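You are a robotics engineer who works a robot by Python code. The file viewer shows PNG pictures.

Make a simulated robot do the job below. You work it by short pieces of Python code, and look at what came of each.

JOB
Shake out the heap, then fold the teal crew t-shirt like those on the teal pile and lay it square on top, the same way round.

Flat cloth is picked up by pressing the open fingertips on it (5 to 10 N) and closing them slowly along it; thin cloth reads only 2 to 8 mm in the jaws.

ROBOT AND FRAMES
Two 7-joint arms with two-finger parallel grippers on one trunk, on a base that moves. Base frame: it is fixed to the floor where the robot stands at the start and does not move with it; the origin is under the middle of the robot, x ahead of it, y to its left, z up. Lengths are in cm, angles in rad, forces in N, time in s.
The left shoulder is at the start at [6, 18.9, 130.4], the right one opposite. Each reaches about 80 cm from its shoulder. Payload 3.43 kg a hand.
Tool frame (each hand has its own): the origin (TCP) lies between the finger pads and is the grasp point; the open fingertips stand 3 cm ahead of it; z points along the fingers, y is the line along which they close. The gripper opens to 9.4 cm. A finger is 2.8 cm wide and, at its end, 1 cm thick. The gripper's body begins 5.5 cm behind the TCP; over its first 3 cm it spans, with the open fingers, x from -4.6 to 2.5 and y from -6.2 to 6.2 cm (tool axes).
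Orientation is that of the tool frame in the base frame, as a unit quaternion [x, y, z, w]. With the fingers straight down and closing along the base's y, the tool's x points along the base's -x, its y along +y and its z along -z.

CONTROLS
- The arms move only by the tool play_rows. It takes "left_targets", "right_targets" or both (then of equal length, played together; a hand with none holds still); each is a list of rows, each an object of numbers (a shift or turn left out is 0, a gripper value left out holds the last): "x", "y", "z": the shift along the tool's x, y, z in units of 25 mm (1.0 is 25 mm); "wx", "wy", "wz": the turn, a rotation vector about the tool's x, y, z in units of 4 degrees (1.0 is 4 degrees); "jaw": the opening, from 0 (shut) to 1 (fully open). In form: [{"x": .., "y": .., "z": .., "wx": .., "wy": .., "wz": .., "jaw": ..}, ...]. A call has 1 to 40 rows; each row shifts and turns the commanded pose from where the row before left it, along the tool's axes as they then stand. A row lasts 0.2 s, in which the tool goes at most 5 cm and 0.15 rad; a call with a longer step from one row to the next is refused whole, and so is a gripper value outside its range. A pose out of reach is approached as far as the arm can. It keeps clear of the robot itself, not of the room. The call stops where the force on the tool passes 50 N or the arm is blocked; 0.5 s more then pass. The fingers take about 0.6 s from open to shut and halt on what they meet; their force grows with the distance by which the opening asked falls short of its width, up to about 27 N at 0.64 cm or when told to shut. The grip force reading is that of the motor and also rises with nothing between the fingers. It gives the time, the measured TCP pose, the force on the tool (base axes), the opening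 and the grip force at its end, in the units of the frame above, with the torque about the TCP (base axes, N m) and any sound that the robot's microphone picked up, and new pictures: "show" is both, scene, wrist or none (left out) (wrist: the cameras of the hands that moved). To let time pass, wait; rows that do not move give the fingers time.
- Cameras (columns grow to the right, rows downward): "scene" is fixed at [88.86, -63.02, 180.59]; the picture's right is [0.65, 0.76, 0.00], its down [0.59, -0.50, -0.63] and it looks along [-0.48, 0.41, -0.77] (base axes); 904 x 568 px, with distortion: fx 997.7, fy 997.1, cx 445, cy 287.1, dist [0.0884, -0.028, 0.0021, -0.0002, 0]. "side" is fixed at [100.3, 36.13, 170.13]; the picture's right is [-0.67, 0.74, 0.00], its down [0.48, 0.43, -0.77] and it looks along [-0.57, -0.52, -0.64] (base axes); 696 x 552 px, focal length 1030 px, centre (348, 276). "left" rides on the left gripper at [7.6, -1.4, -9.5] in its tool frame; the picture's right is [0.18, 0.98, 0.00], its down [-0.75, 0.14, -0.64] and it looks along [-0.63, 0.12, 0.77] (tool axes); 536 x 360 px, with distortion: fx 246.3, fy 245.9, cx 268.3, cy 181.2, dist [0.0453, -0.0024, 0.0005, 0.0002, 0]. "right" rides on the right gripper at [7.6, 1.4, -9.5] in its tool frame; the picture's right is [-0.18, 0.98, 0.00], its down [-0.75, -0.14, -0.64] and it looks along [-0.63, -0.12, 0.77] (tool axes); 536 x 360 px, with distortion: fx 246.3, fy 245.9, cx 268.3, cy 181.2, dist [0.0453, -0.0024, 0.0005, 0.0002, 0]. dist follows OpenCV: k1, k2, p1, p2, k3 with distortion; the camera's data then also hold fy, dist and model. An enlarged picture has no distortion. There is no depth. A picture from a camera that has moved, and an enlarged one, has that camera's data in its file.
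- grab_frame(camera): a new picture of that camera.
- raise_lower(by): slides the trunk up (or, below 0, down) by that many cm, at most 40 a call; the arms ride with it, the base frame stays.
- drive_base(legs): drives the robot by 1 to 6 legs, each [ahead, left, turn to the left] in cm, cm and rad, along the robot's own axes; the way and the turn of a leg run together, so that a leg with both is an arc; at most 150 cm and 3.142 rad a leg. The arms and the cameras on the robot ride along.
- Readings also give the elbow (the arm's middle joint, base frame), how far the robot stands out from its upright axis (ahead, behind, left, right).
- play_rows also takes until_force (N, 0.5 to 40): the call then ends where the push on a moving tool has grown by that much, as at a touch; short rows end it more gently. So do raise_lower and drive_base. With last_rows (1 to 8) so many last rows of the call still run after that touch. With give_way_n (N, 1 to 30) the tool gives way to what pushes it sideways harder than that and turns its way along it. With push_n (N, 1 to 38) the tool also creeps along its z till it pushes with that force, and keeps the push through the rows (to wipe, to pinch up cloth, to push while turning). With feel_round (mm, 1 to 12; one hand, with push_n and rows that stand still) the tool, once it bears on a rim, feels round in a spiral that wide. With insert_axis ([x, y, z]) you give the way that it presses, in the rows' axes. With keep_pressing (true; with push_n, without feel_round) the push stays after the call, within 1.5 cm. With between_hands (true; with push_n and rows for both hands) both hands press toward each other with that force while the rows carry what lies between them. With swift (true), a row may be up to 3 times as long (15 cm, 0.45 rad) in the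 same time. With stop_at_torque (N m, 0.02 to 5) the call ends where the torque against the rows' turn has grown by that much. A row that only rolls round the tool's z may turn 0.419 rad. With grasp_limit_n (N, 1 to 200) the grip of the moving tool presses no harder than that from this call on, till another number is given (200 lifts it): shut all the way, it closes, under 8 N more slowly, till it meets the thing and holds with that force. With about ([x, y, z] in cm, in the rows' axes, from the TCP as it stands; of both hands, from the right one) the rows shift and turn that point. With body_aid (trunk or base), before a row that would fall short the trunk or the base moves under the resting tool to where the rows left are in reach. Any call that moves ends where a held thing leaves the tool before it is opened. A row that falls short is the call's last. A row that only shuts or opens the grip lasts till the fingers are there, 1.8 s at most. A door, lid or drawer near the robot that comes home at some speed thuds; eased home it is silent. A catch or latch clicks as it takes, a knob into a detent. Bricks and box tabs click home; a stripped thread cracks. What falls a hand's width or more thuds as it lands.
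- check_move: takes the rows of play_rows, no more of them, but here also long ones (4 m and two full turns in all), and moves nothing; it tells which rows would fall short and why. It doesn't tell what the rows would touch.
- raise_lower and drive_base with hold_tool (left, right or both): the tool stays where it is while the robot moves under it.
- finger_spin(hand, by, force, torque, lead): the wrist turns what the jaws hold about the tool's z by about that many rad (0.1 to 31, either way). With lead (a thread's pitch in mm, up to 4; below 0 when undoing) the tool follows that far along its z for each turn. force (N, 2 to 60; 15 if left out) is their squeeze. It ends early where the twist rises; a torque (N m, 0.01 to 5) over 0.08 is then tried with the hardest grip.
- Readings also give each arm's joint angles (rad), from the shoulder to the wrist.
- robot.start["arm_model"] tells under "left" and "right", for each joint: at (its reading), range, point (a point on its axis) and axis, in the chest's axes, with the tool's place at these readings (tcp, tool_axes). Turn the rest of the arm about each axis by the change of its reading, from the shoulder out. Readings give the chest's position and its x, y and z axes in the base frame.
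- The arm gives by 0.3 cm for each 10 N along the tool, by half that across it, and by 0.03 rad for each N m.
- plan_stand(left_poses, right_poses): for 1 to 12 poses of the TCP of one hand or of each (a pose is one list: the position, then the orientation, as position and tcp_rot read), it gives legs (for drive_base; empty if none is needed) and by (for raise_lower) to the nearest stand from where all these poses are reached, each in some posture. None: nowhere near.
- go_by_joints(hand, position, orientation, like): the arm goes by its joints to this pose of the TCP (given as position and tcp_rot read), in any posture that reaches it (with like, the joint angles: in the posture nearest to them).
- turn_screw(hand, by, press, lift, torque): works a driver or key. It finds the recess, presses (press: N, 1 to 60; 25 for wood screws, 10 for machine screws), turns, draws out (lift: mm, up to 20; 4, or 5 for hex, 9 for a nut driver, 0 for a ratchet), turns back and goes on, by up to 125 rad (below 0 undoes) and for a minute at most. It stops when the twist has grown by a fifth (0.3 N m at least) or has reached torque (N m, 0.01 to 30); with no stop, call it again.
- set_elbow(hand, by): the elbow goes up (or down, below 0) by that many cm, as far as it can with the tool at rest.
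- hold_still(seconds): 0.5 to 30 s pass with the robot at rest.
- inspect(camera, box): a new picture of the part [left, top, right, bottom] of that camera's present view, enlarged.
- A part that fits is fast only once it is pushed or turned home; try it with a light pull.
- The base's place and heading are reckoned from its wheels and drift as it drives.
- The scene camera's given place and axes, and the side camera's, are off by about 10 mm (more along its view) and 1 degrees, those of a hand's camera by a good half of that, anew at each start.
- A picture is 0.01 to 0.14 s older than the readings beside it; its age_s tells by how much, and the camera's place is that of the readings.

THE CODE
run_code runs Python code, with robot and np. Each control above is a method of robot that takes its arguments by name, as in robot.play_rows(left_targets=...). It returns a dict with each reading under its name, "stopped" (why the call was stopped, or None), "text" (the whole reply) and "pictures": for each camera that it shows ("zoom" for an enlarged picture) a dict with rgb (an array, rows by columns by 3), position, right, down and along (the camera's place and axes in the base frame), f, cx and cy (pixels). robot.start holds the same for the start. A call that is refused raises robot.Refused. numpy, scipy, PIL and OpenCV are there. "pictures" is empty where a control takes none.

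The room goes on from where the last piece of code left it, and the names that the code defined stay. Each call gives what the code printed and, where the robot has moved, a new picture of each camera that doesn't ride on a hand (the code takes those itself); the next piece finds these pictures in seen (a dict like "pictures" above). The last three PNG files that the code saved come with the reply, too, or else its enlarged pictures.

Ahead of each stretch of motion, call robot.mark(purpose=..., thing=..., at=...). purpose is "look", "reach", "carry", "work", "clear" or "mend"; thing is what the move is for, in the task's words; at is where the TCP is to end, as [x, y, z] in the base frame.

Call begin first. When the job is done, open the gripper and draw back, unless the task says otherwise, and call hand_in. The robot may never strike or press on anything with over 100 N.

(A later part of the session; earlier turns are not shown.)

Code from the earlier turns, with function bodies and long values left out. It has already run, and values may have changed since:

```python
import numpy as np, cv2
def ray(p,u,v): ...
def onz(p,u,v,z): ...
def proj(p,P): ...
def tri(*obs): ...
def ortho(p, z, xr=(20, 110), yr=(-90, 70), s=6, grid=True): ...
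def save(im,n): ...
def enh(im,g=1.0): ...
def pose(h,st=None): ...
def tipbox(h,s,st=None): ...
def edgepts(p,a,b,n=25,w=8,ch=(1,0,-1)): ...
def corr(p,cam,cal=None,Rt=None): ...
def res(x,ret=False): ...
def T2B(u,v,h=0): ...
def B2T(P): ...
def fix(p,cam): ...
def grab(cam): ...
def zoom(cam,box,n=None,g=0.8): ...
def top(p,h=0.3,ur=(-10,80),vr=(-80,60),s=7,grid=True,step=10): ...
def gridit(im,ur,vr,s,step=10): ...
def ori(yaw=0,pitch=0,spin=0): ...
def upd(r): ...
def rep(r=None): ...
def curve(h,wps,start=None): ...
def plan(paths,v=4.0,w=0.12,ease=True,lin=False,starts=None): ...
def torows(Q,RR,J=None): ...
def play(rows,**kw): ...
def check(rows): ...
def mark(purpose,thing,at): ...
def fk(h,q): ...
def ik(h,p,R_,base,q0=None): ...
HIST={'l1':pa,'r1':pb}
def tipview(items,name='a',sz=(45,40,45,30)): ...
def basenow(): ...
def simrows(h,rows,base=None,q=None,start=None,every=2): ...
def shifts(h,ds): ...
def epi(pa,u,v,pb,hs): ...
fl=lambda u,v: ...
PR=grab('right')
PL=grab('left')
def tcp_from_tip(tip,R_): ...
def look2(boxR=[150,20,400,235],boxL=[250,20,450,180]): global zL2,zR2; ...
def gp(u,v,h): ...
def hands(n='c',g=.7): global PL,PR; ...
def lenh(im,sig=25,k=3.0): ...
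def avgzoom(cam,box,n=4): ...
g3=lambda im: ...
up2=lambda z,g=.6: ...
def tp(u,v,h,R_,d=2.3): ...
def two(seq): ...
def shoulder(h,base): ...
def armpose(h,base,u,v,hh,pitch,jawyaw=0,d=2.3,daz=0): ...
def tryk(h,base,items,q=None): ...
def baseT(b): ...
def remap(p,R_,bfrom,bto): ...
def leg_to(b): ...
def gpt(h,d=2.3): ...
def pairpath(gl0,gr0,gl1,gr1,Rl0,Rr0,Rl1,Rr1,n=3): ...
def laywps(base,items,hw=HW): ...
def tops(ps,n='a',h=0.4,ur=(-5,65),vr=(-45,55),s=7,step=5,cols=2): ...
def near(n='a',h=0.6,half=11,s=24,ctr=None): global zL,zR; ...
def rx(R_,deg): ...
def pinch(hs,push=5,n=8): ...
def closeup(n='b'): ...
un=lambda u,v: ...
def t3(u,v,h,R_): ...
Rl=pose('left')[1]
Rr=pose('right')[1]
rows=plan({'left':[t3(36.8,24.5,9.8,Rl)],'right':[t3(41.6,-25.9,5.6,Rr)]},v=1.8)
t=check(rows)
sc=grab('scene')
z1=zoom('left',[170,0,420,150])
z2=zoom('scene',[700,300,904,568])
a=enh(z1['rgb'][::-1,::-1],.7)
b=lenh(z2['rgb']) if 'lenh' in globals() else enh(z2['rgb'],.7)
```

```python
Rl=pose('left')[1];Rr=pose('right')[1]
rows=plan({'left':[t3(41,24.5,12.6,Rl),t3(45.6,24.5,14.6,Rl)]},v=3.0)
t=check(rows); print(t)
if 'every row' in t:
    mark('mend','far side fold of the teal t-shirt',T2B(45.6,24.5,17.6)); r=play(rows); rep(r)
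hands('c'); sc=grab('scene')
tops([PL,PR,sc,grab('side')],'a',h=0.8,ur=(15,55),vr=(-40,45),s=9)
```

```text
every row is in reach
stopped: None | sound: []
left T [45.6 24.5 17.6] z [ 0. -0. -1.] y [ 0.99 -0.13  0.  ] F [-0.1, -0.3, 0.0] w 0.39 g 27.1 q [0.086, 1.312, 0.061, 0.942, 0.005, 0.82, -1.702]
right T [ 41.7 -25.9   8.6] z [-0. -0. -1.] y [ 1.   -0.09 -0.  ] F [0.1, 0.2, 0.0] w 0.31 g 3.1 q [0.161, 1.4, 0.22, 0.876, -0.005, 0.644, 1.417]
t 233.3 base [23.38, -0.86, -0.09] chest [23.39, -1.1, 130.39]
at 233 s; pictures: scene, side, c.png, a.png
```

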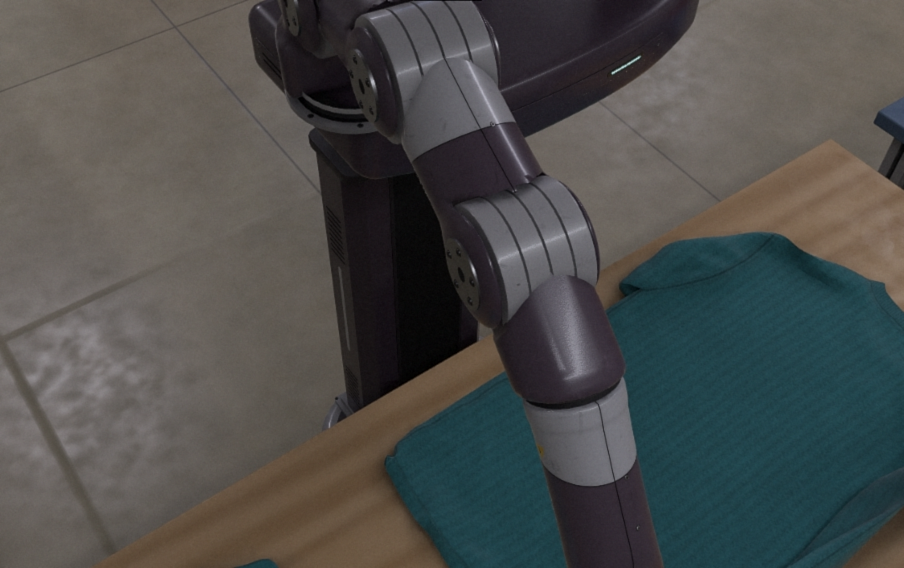

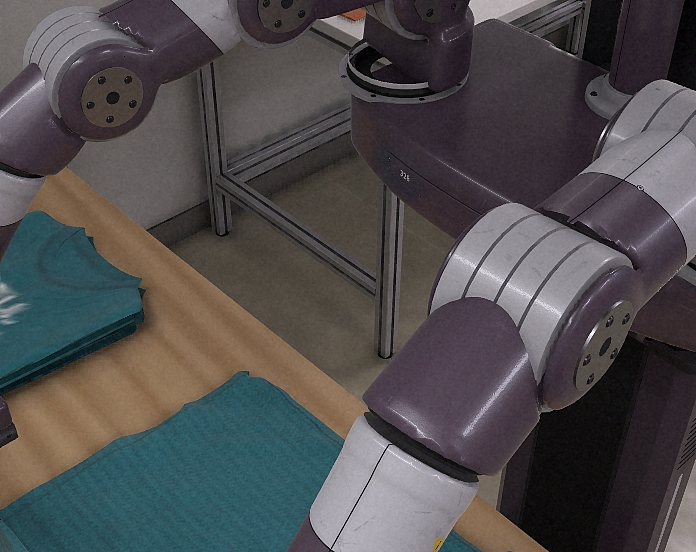

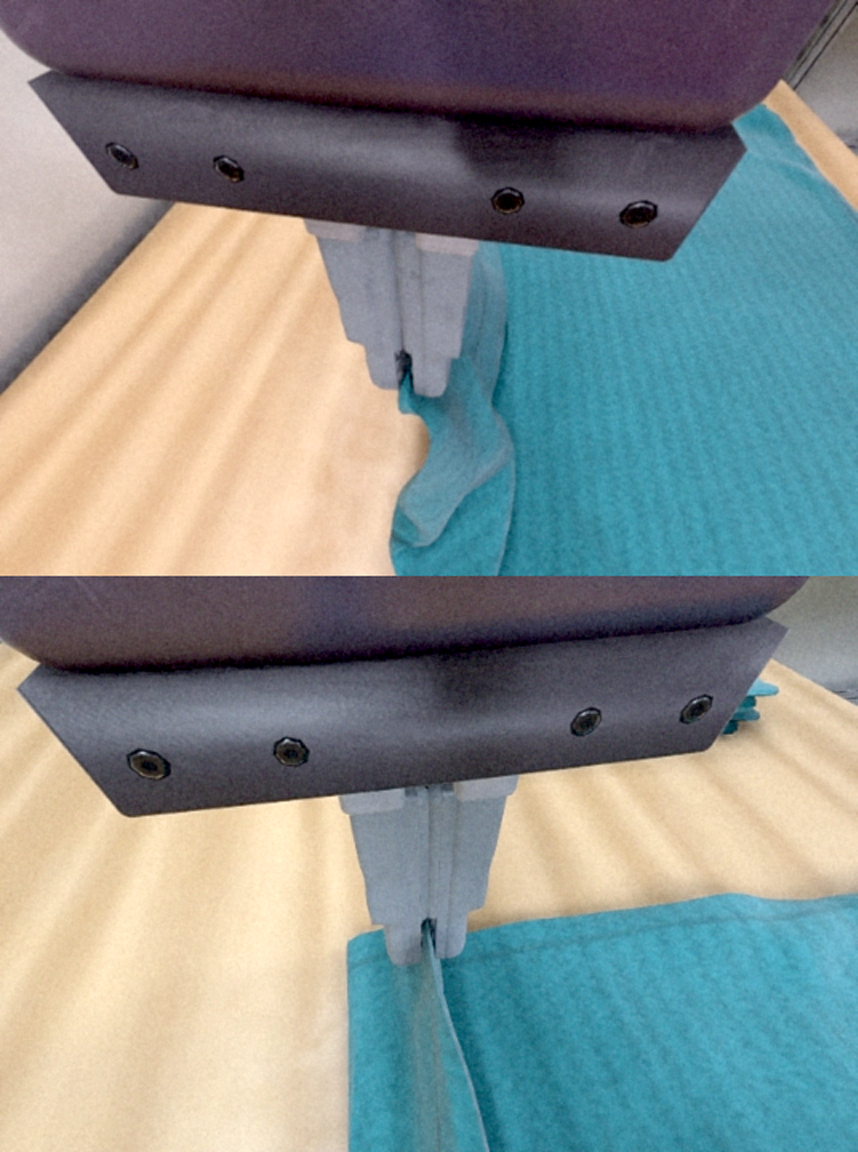

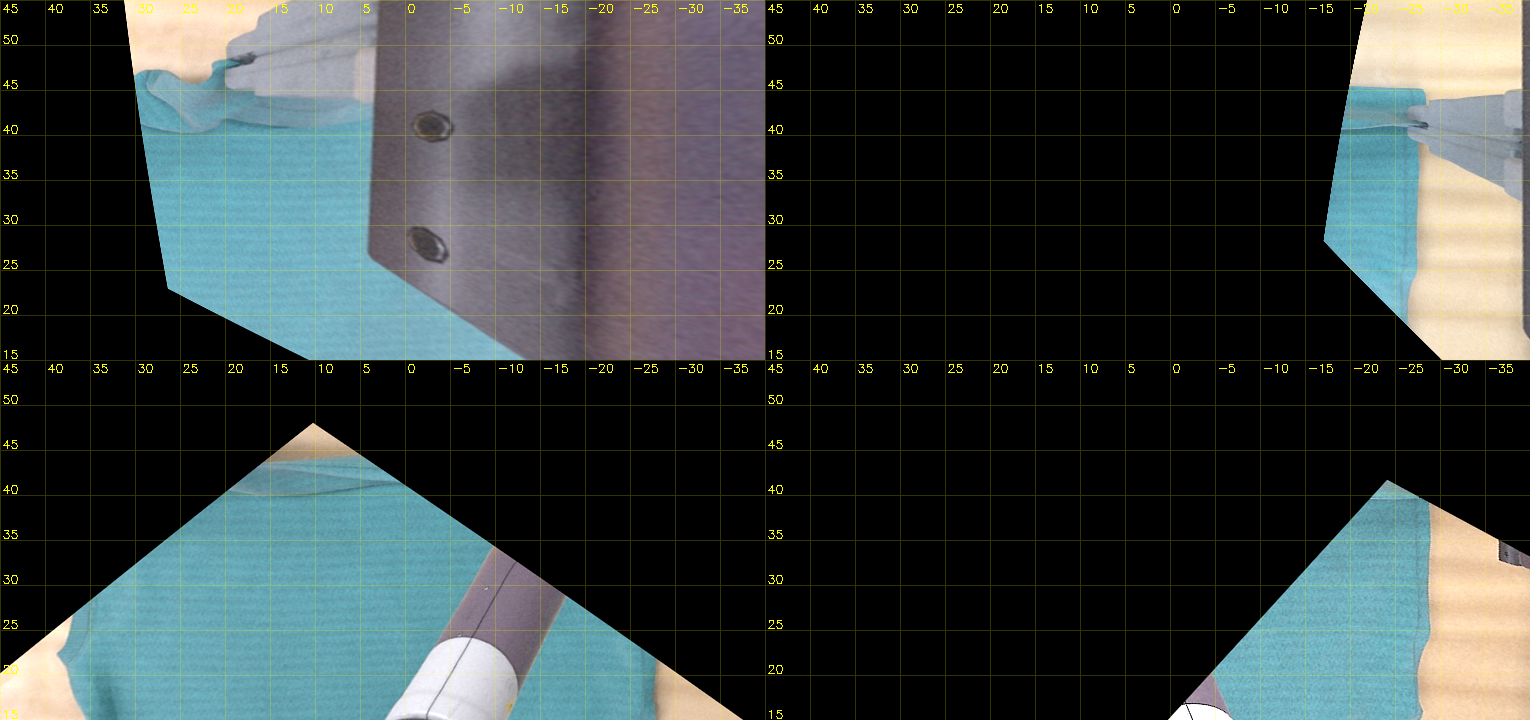

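```python
R1=ori(0,0,-85);R2=ori(0,0,-75);R3=ori(0,0,-66)
rows=plan({'left':[t3(41,24.5,13.0,R1),t3(35,24.5,7.8,R2),t3(29.8,24.5,3.5,R3)],'right':[t3(41.2,-25.9,5.2,Rr),t3(39.9,-25.9,4.0,Rr),t3(38.6,-25.9,2.9,Rr)]},v=3.0)
t=check(rows); print(t)
if 'every row' in t:
    mark('work','far side of the teal t-shirt',T2B(29.8,24.5,6.5)); r=play(rows); rep(r)
hands('c'); sc=grab('scene')
tops([PL,PR,sc,grab('side')],'a',h=0.8,ur=(15,55),vr=(-40,45),s=9)
```

```text
every row is in reach
stopped: None | sound: []
left T [29.7 24.5  6.5] z [-0.  0. -1.] y [ 0.95  0.32 -0.  ] F [0.0, -0.3, 0.1] w 0.39 g 26.8 q [0.117, 1.148, 0.428, 1.4, -0.009, 0.166, -1.264]
right T [ 38.5 -25.9   5.9] z [-0. -0. -1.] y [ 1.   -0.09 -0.  ] F [0.2, -0.1, -0.3] w 0.31 g 3.6 q [0.171, 1.37, 0.304, 0.956, -0.009, 0.51, 1.41]
t 235.4 base [23.38, -0.86, -0.09] chest [23.33, -1.1, 130.39]
at 236 s; pictures: scene, side, c.png, a.png
```

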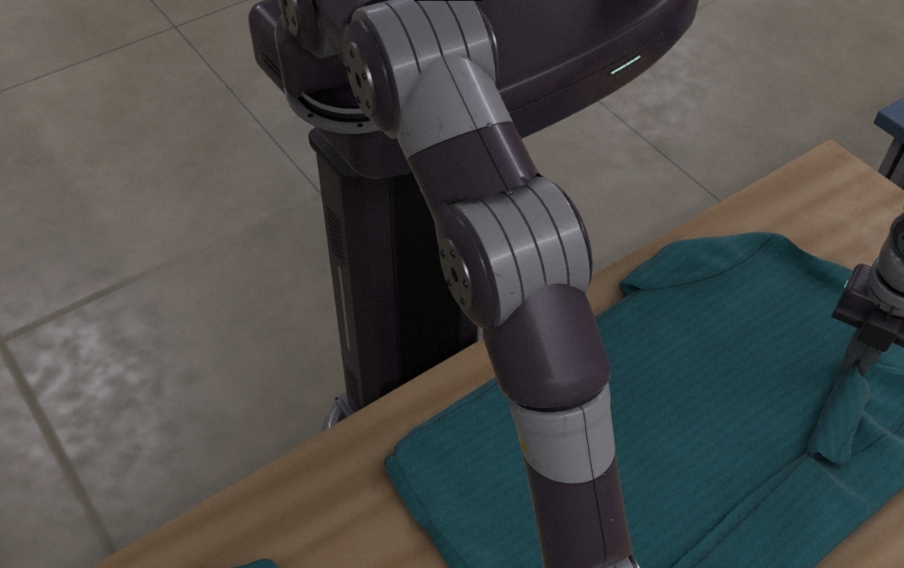

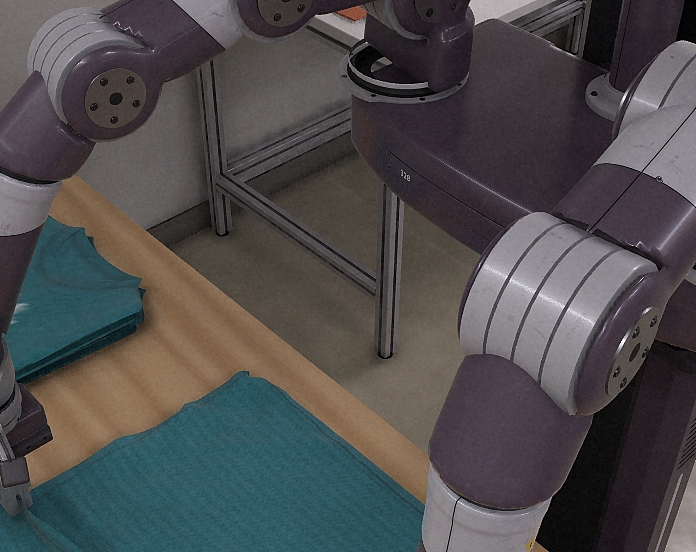

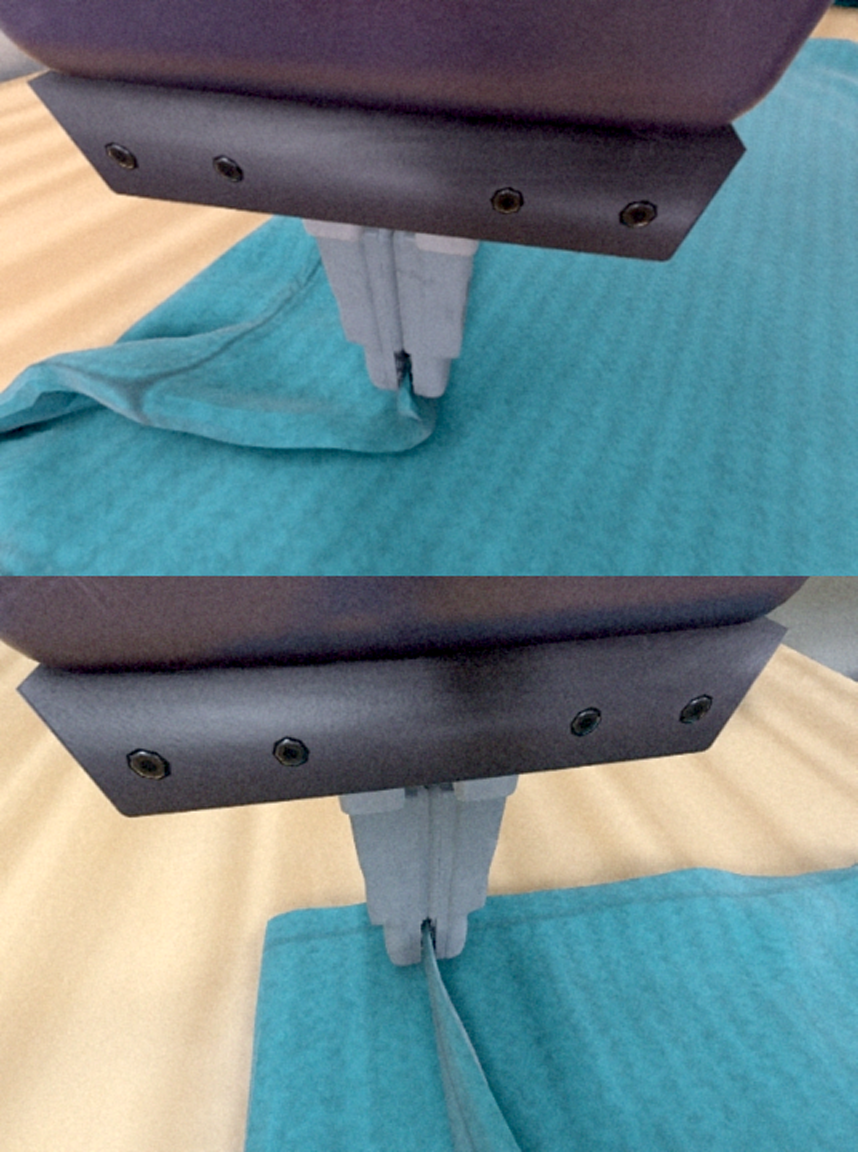

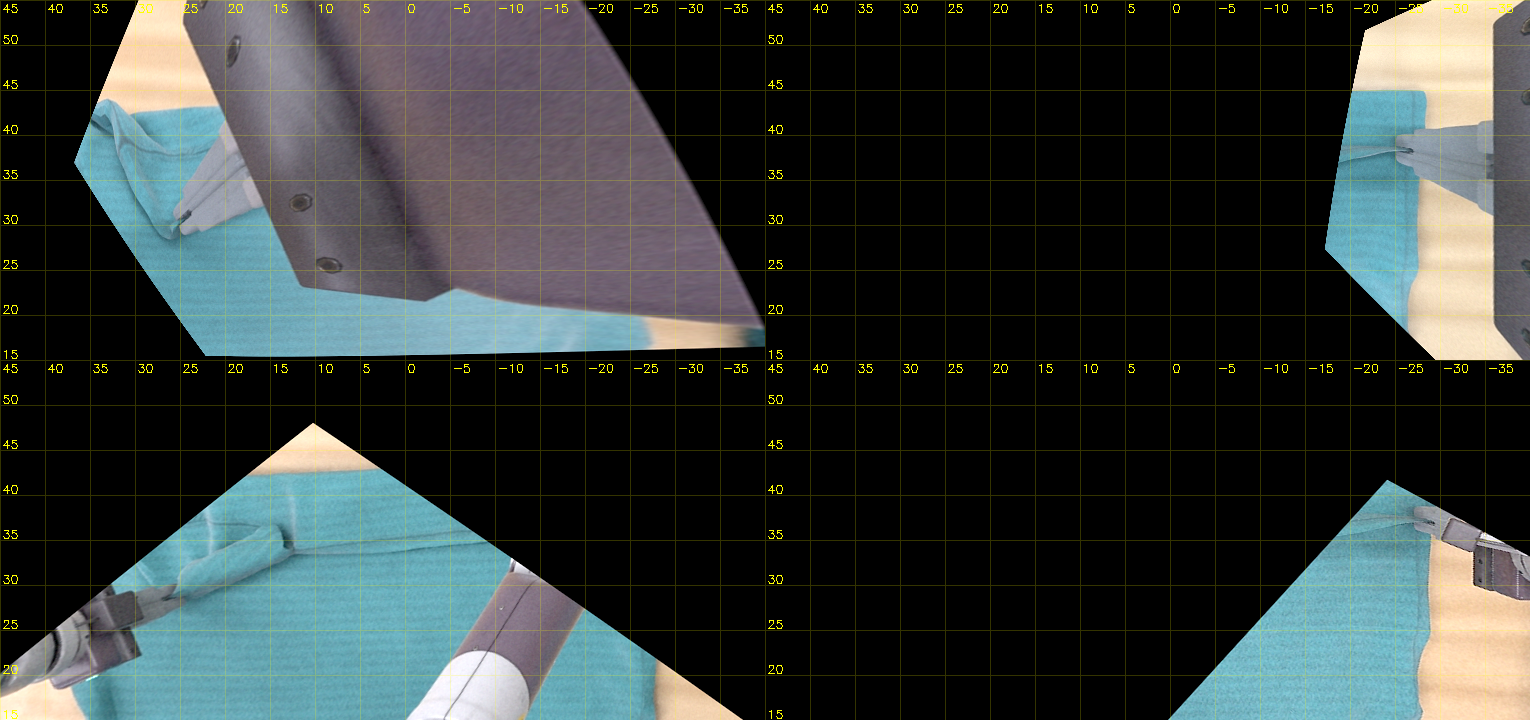

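```python
z1=zoom('left',[230,0,536,200]); z2=zoom('scene',[760,340,904,520])
a=enh(z1['rgb'][::-1,::-1],.7); b=enh(z2['rgb'],.6)
save(cv2.resize(a,None,fx=2,fy=2,interpolation=cv2.INTER_CUBIC),'a'); save(cv2.resize(b,None,fx=1.6,fy=1.6,interpolation=cv2.INTER_CUBIC),'b')
```

```text
at 236 s; pictures: a.png, b.png
```

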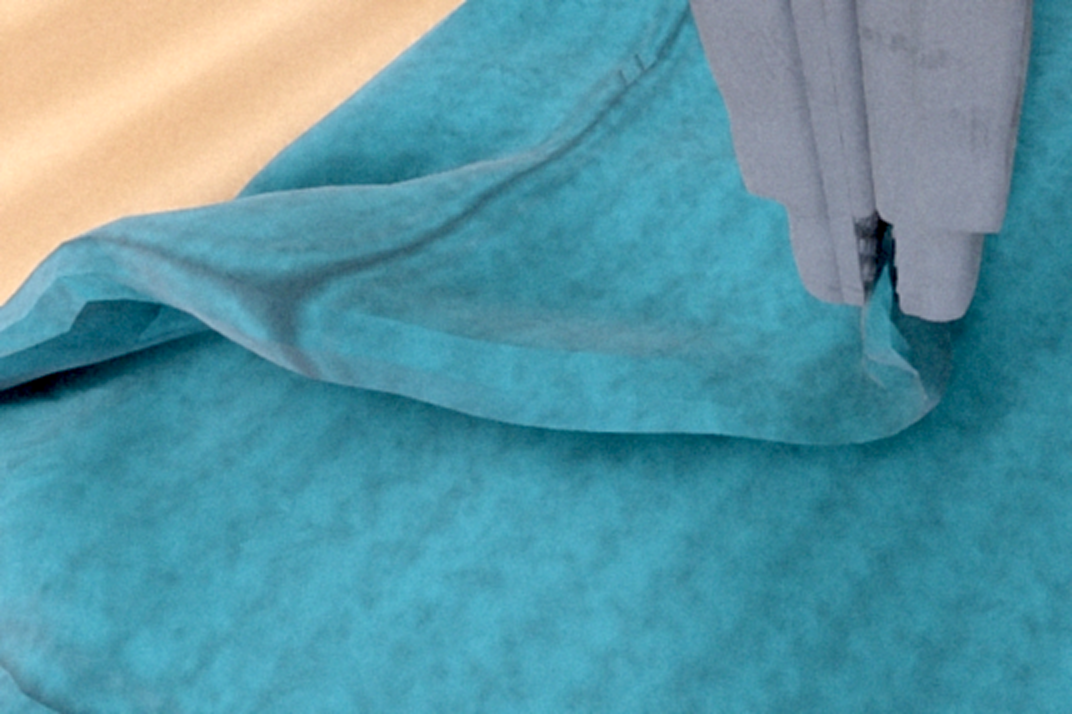

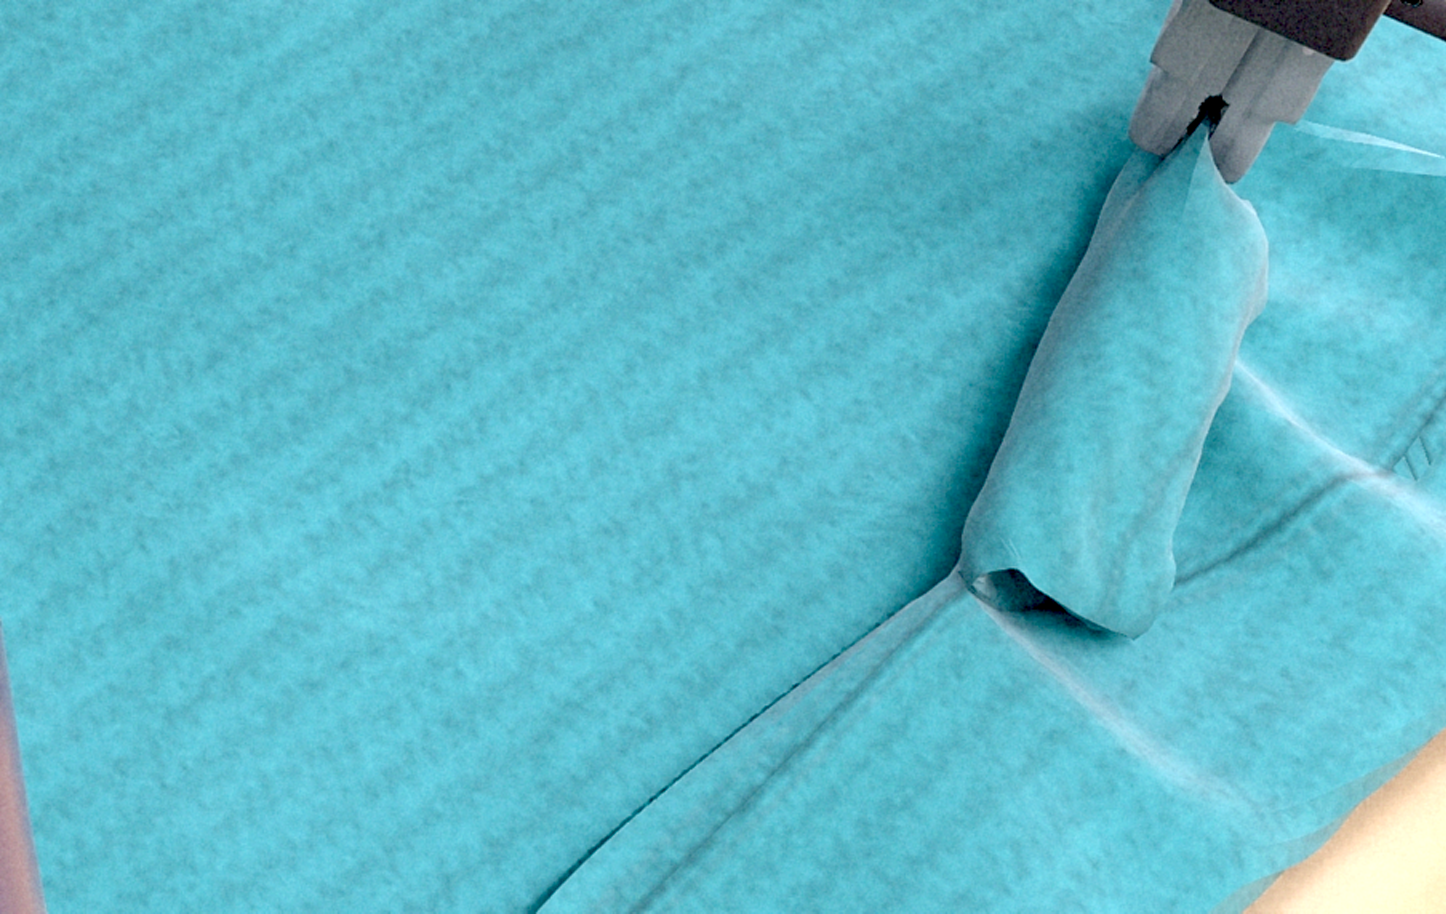

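```python
Rl=pose('left')[1];Rr=pose('right')[1]
rows=plan({'left':[t3(29.0,24.3,2.3,Rl)],'right':[t3(37.6,-25.9,2.0,Rr)]},v=1.2)
t=check(rows); print(t)
if 'every row' in t:
    r=play(rows); rep(r)
    mark('clear','far side of the teal t-shirt',T2B(24,24,12))
    rows={h:[{'jaw':0.18},{'jaw':0.32},{}] for h in('left','right')}
    r=play(rows)
    rows=plan({'left':[t3(27.6,24.0,2.8,Rl),t3(25.5,23.6,5,Rl),t3(25,23.5,9,Rl)],'right':[t3(35.8,-25.9,2.4,Rr),t3(33.5,-25.9,4.5,Rr),t3(31,-25.9,9,Rr)]},v=2.5)
    t=check(rows); print(t)
    if 'every row' in t: r=play(rows); rep(r)
hands('c'); sc=grab('scene')
tops([PL,PR,sc,grab('side')],'a',h=0.8,ur=(15,55),vr=(-40,45),s=9)
```

```text
every row is in reach
stopped: None | sound: []
left T [29.  24.3  5.3] z [-0.  0. -1.] y [ 0.95  0.32 -0.  ] F [0.2, 0.0, 0.0] w 0.39 g 27.3 q [0.113, 1.176, 0.44, 1.388, -0.012, 0.14, -1.258]
right T [ 37.7 -25.9   5. ] z [-0. -0. -1.] y [ 1.   -0.09 -0.  ] F [0.1, 0.0, -0.1] w 0.31 g 3.5 q [0.175, 1.37, 0.323, 0.972, -0.009, 0.475, 1.407]
t 236.8 base [23.38, -0.86, -0.09] chest [23.34, -1.1, 130.39]
every row is in reach
stopped: None | sound: []
left T [25.  23.5 12. ] z [-0.01 -0.   -1.  ] y [ 0.94  0.33 -0.01] F [0.0, 0.0, 0.1] w 3.0 g 0.0 q [0.106, 0.885, 0.527, 1.674, 0.056, 0.059, -1.311]
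right T [ 30.9 -25.9  12. ] z [-0. -0. -1.] y [ 1.   -0.09 -0.  ] F [0.0, 0.0, 0.0] w 3.04 g 0.0 q [0.202, 0.955, 0.517, 1.393, -0.021, 0.278, 1.393]
t 239.5 base [23.38, -0.86, -0.09] chest [23.29, -1.11, 130.39]
at 240 s; pictures: scene, side, c.png, a.png
```

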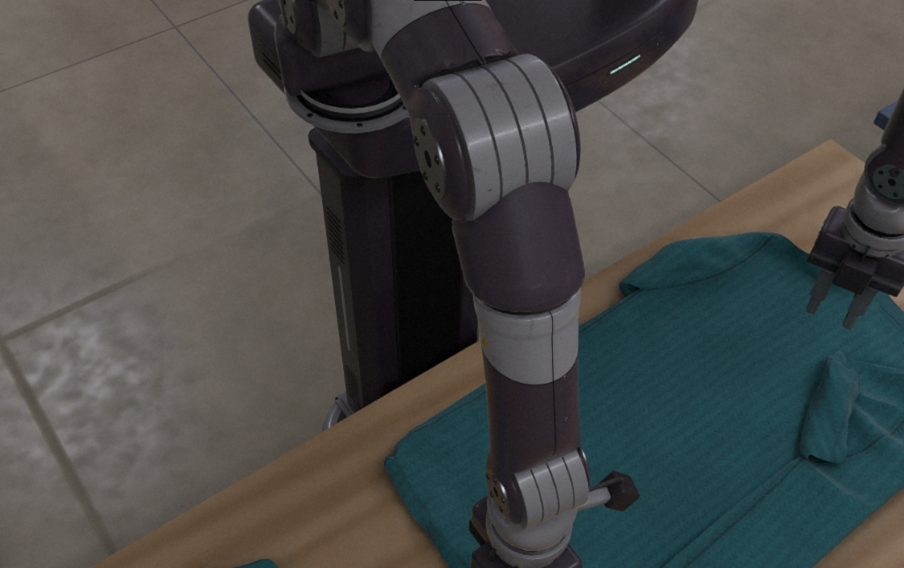

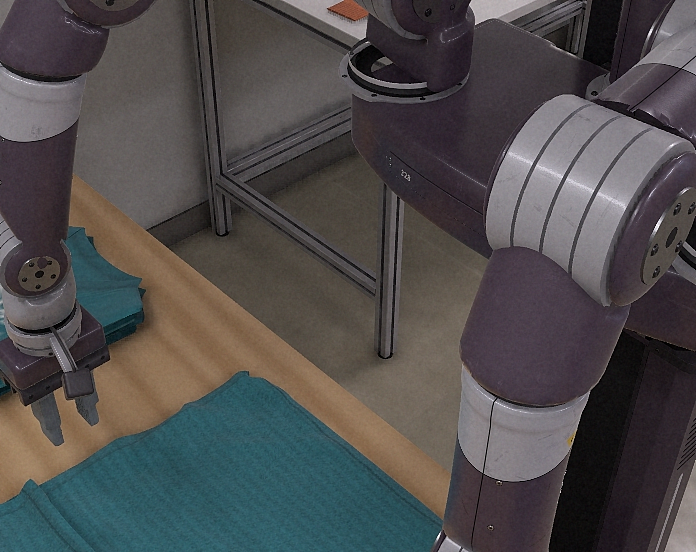

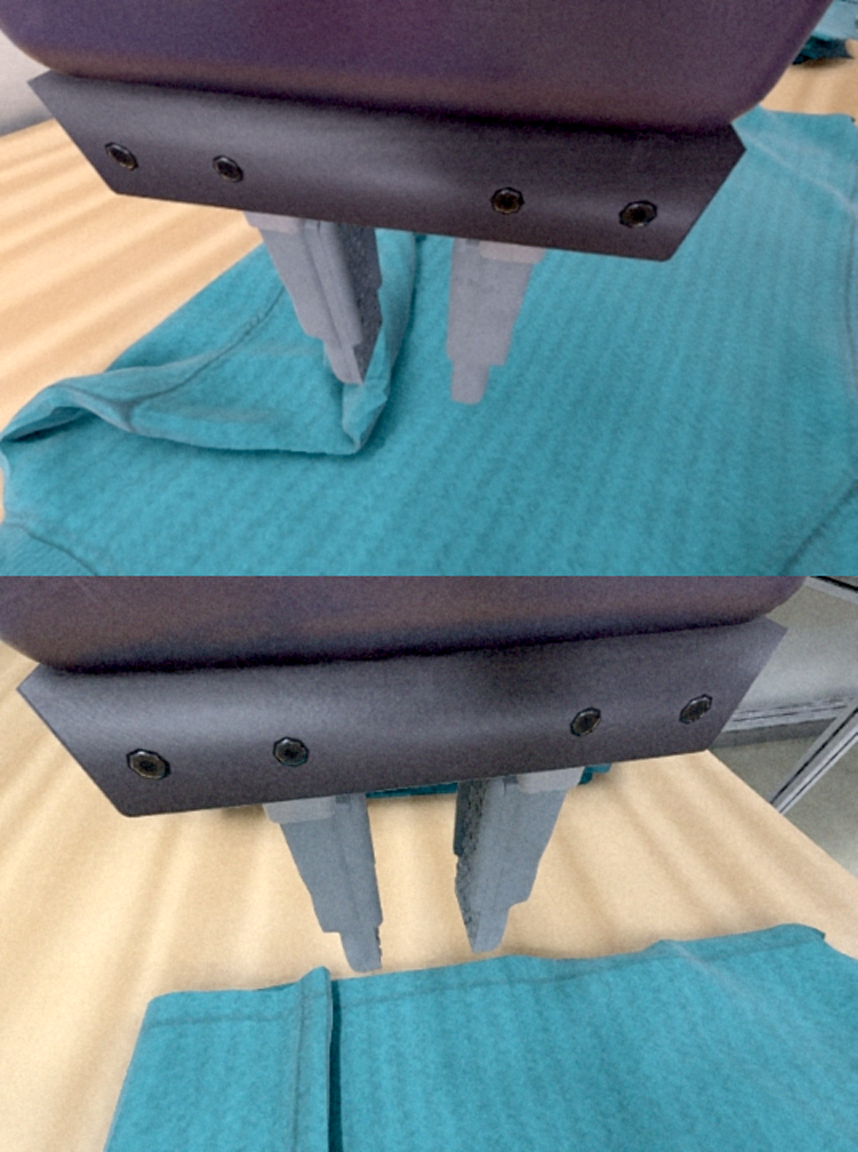

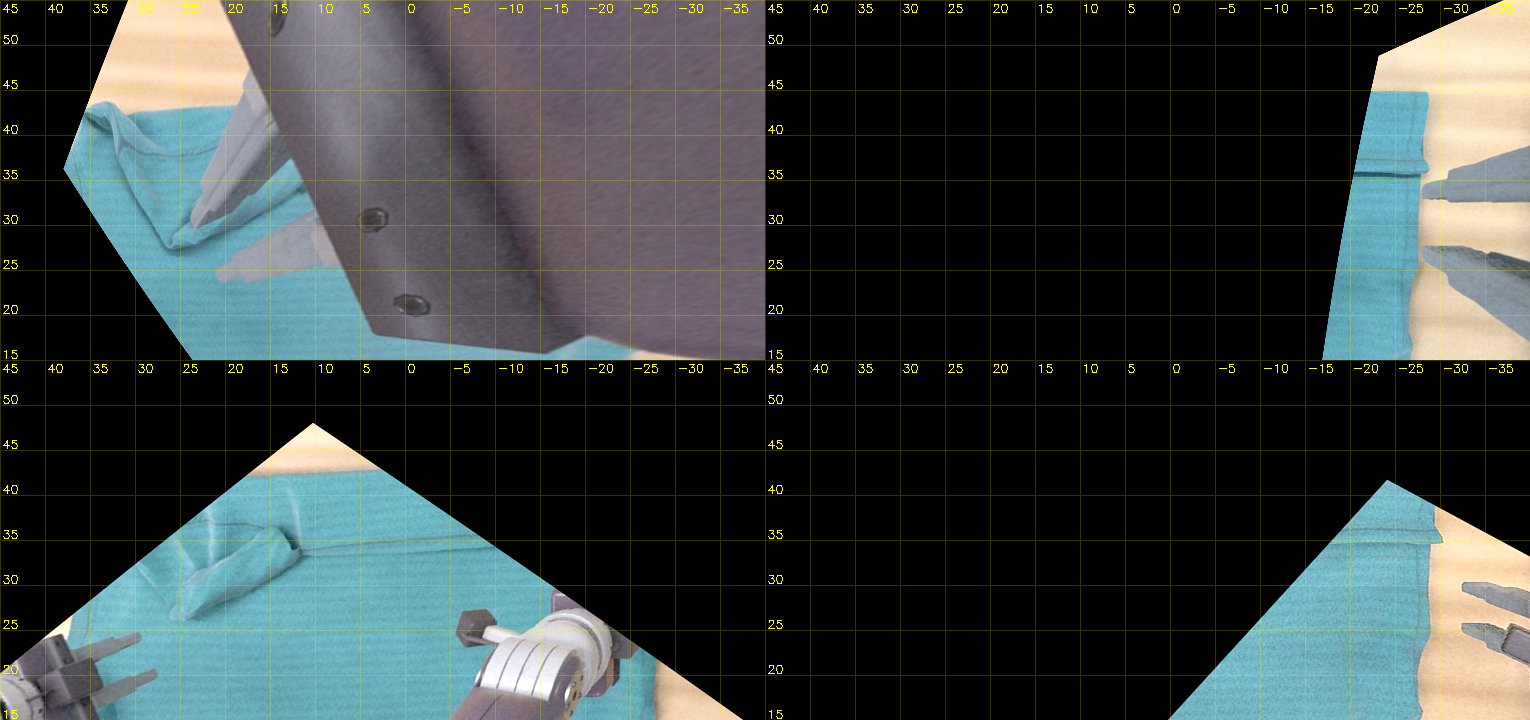

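```python
z1=zoom('left',[200,0,536,230]); z2=zoom('scene',[770,330,904,500]); z3=zoom('scene',[600,200,820,340])
a=enh(z1['rgb'][::-1,::-1],.7); b=enh(z2['rgb'],.6)
save(cv2.resize(a,None,fx=2,fy=2,interpolation=cv2.INTER_CUBIC),'a'); save(cv2.resize(b,None,fx=1.3,fy=1.3,interpolation=cv2.INTER_CUBIC),'b'); save(cv2.resize(enh(z3['rgb'],.6),None,fx=1.5,fy=1.5,interpolation=cv2.INTER_CUBIC),'c')
```

```text
at 240 s; pictures: a.png, b.png, c.png
```

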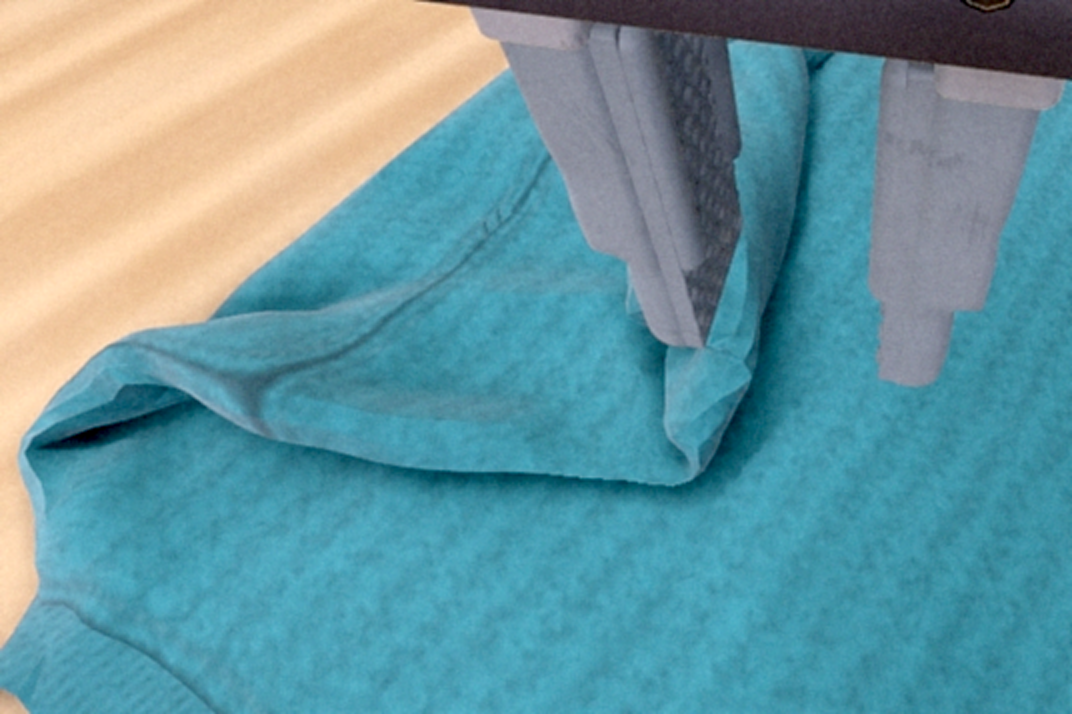

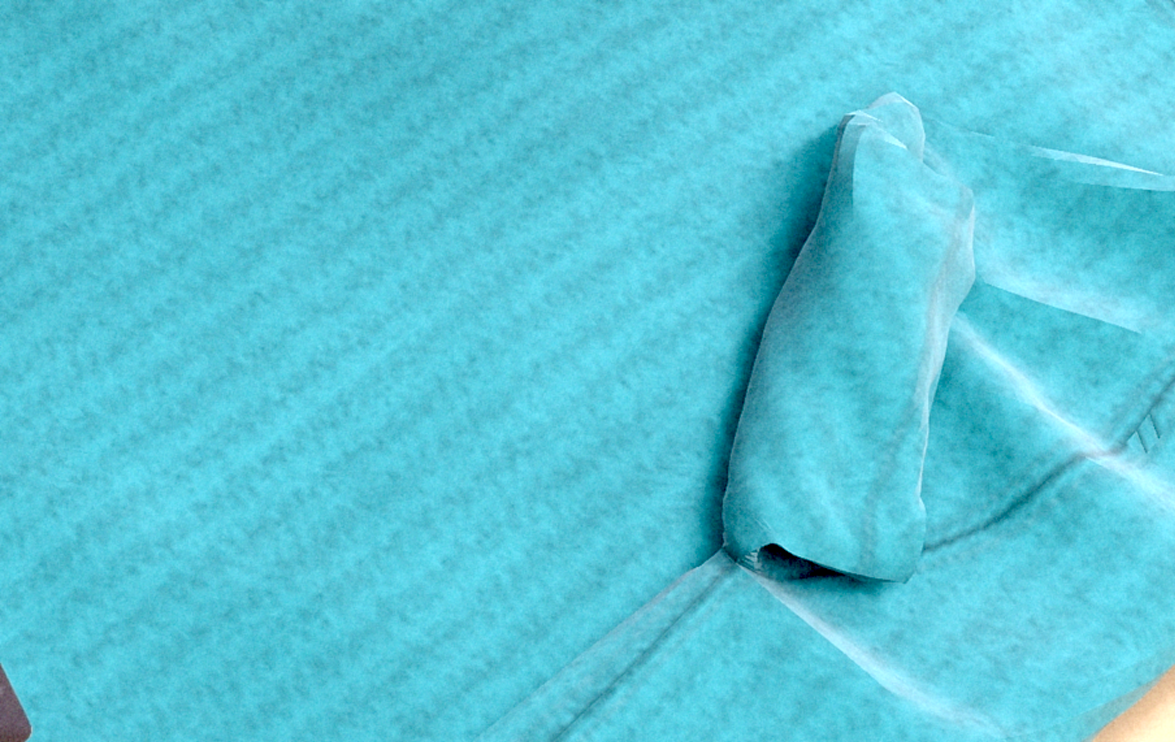

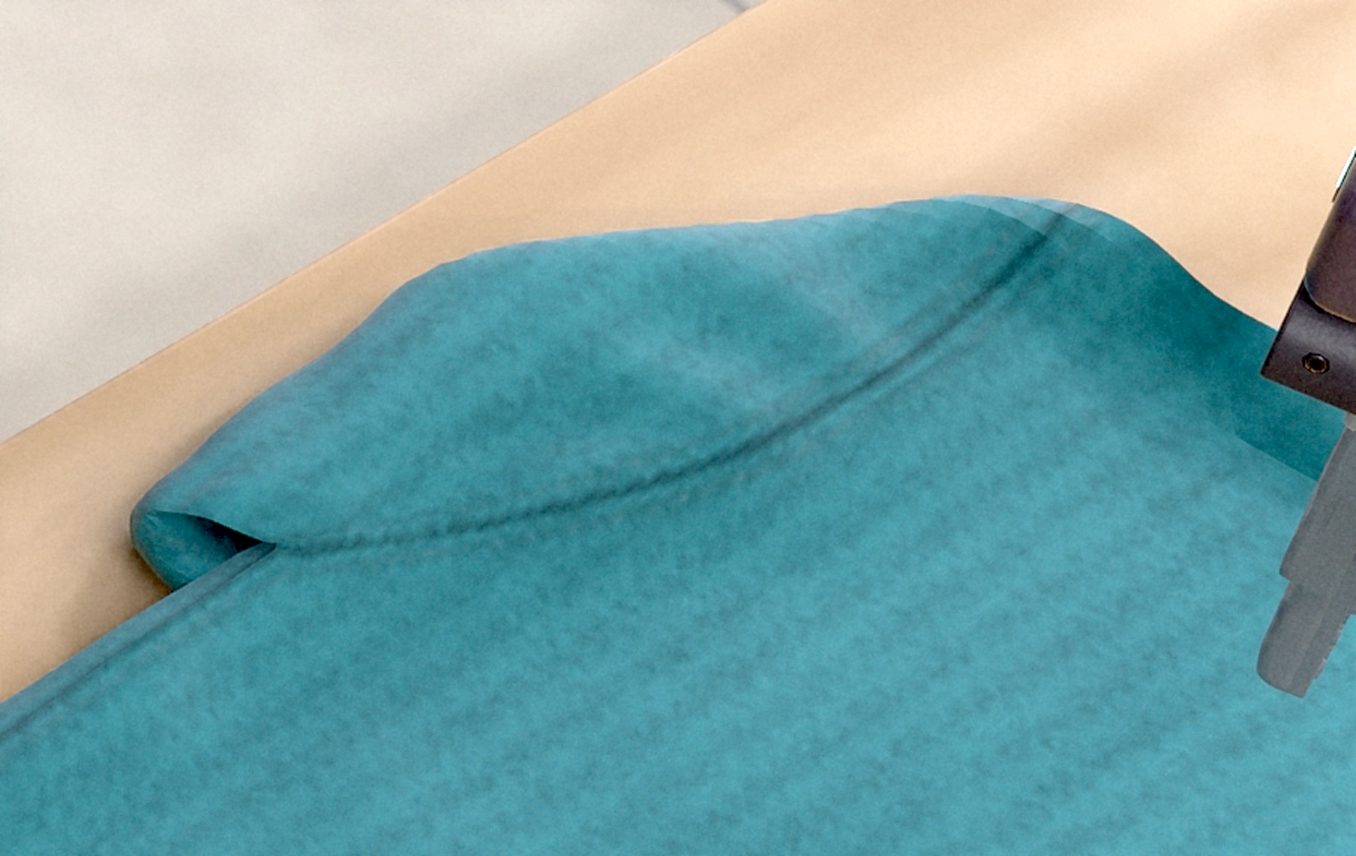

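```python
Rs=ori(0,0,-63)
rows=plan({'left':[t3(32,21,7.0,Rs),t3(37.6,18.9,4.2,Rs),t3(38.4,18.6,1.5,Rs)]},v=3.0)
t=check(rows); print(t)
if 'every row' in t:
    mark('reach','curled cuff of the teal t-shirt',T2B(38.4,18.6,4.5)); r=play(rows); rep(r)
z1=zoom('left',[130,0,430,200]); z2=zoom('scene',[770,330,904,500])
a=enh(z1['rgb'][::-1,::-1],.7); b=enh(z2['rgb'],.6)
save(cv2.resize(a,None,fx=2,fy=2,interpolation=cv2.INTER_CUBIC),'a'); save(cv2.resize(b,None,fx=1.3,fy=1.3,interpolation=cv2.INTER_CUBIC),'b')
```

```text
every row is in reach
stopped: None | sound: []
left T [38.4 18.5  4.4] z [-0.  0. -1.] y [ 0.93  0.37 -0.  ] F [0.0, -0.2, 0.3] w 3.0 g 0.0 q [-0.033, 1.429, 0.236, 1.004, -0.009, 0.471, -1.063]
right T [ 31.  -25.9  12. ] z [-0. -0. -1.] y [ 1.   -0.09 -0.  ] F [0.0, 0.2, -0.1] w 3.04 g 0.1 q [0.202, 0.953, 0.517, 1.395, -0.021, 0.278, 1.393]
t 241.5 base [23.38, -0.86, -0.09] chest [23.34, -1.13, 130.39]
at 242 s; pictures: scene, side, a.png, b.png
```

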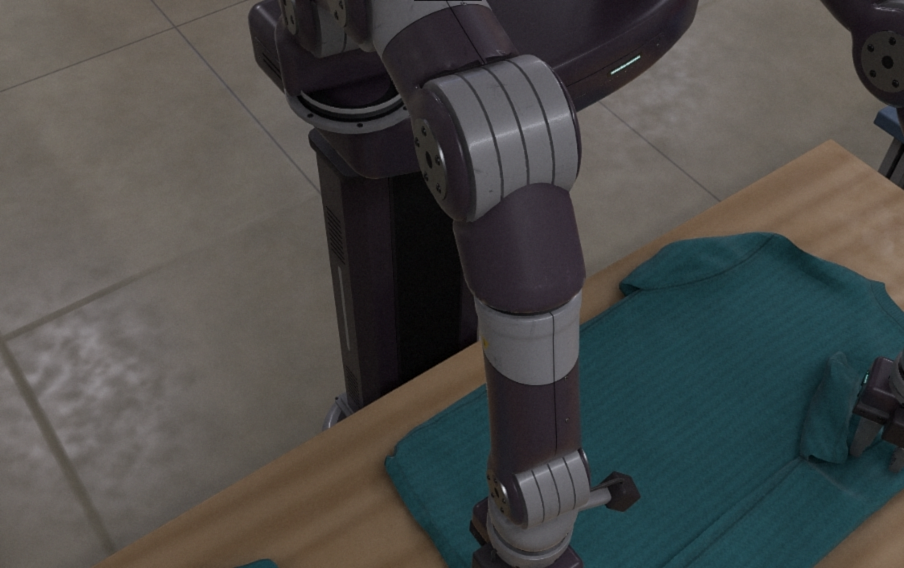

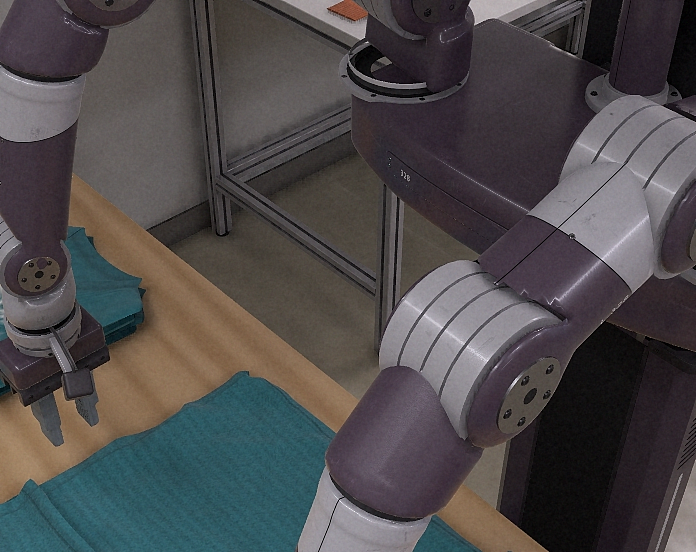

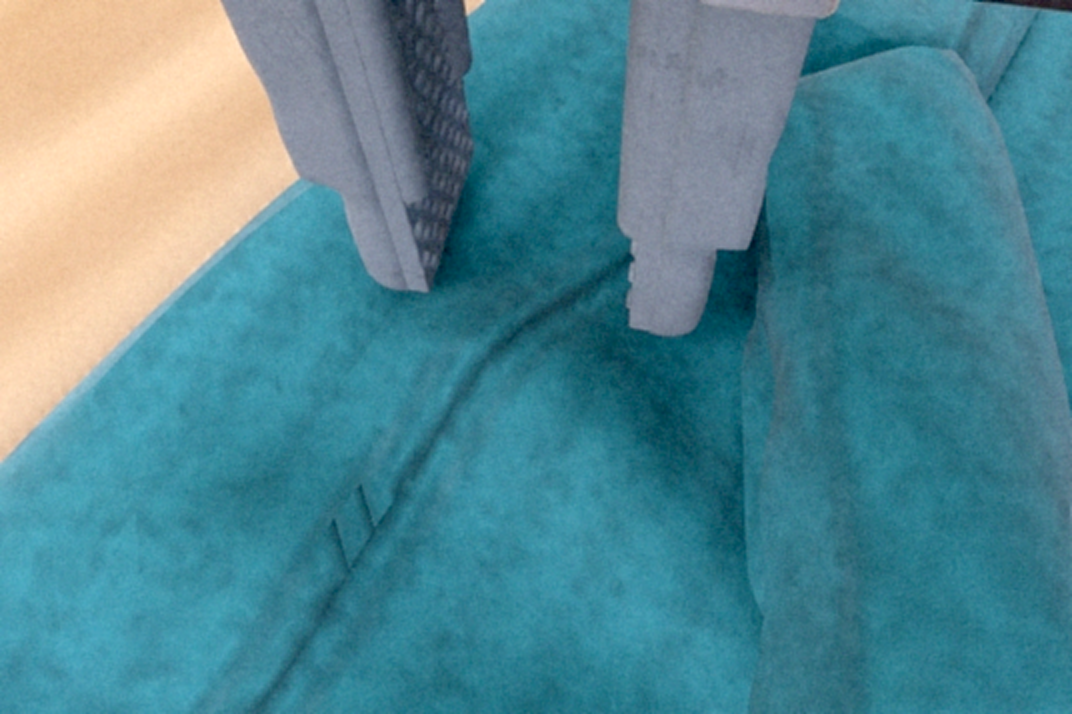

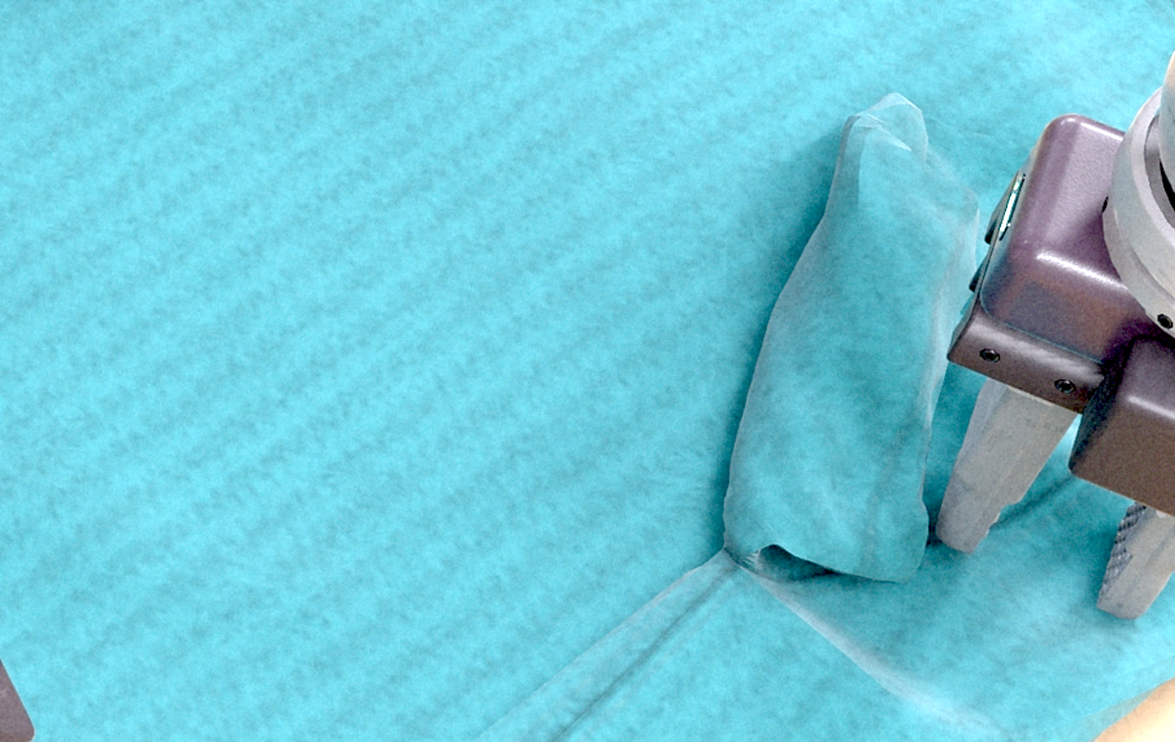

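```python
mark('work','curled cuff of the teal t-shirt',T2B(34.0,16.3,4.5))
rows=plan({'left':[t3(34.4,16.5,1.45,Rs)]},v=1.2)
t=check(rows); print(t)
if 'every row' in t: r=play(rows); rep(r)
z1=zoom('left',[130,0,430,200]); z2=zoom('scene',[770,330,904,500])
a=enh(z1['rgb'][::-1,::-1],.7); b=enh(z2['rgb'],.6)
save(cv2.resize(a,None,fx=2,fy=2,interpolation=cv2.INTER_CUBIC),'a'); save(cv2.resize(b,None,fx=1.3,fy=1.3,interpolation=cv2.INTER_CUBIC),'b')
```

```text
every row is in reach
stopped: None | sound: []
left T [34.3 16.5  4.5] z [ 0.  0. -1.] y [0.93 0.37 0.  ] F [0.3, 0.0, 0.2] w 3.0 g 0.0 q [-0.086, 1.307, 0.344, 1.173, -0.016, 0.316, -1.004]
right T [ 31.  -25.9  12. ] z [-0. -0. -1.] y [ 1.   -0.09 -0.  ] F [-0.1, 0.2, -0.1] w 3.04 g 0.1 q [0.201, 0.953, 0.517, 1.395, -0.021, 0.278, 1.393]
t 243.2 base [23.38, -0.86, -0.09] chest [23.32, -1.14, 130.39]
at 243 s; pictures: scene, side, a.png, b.png
```

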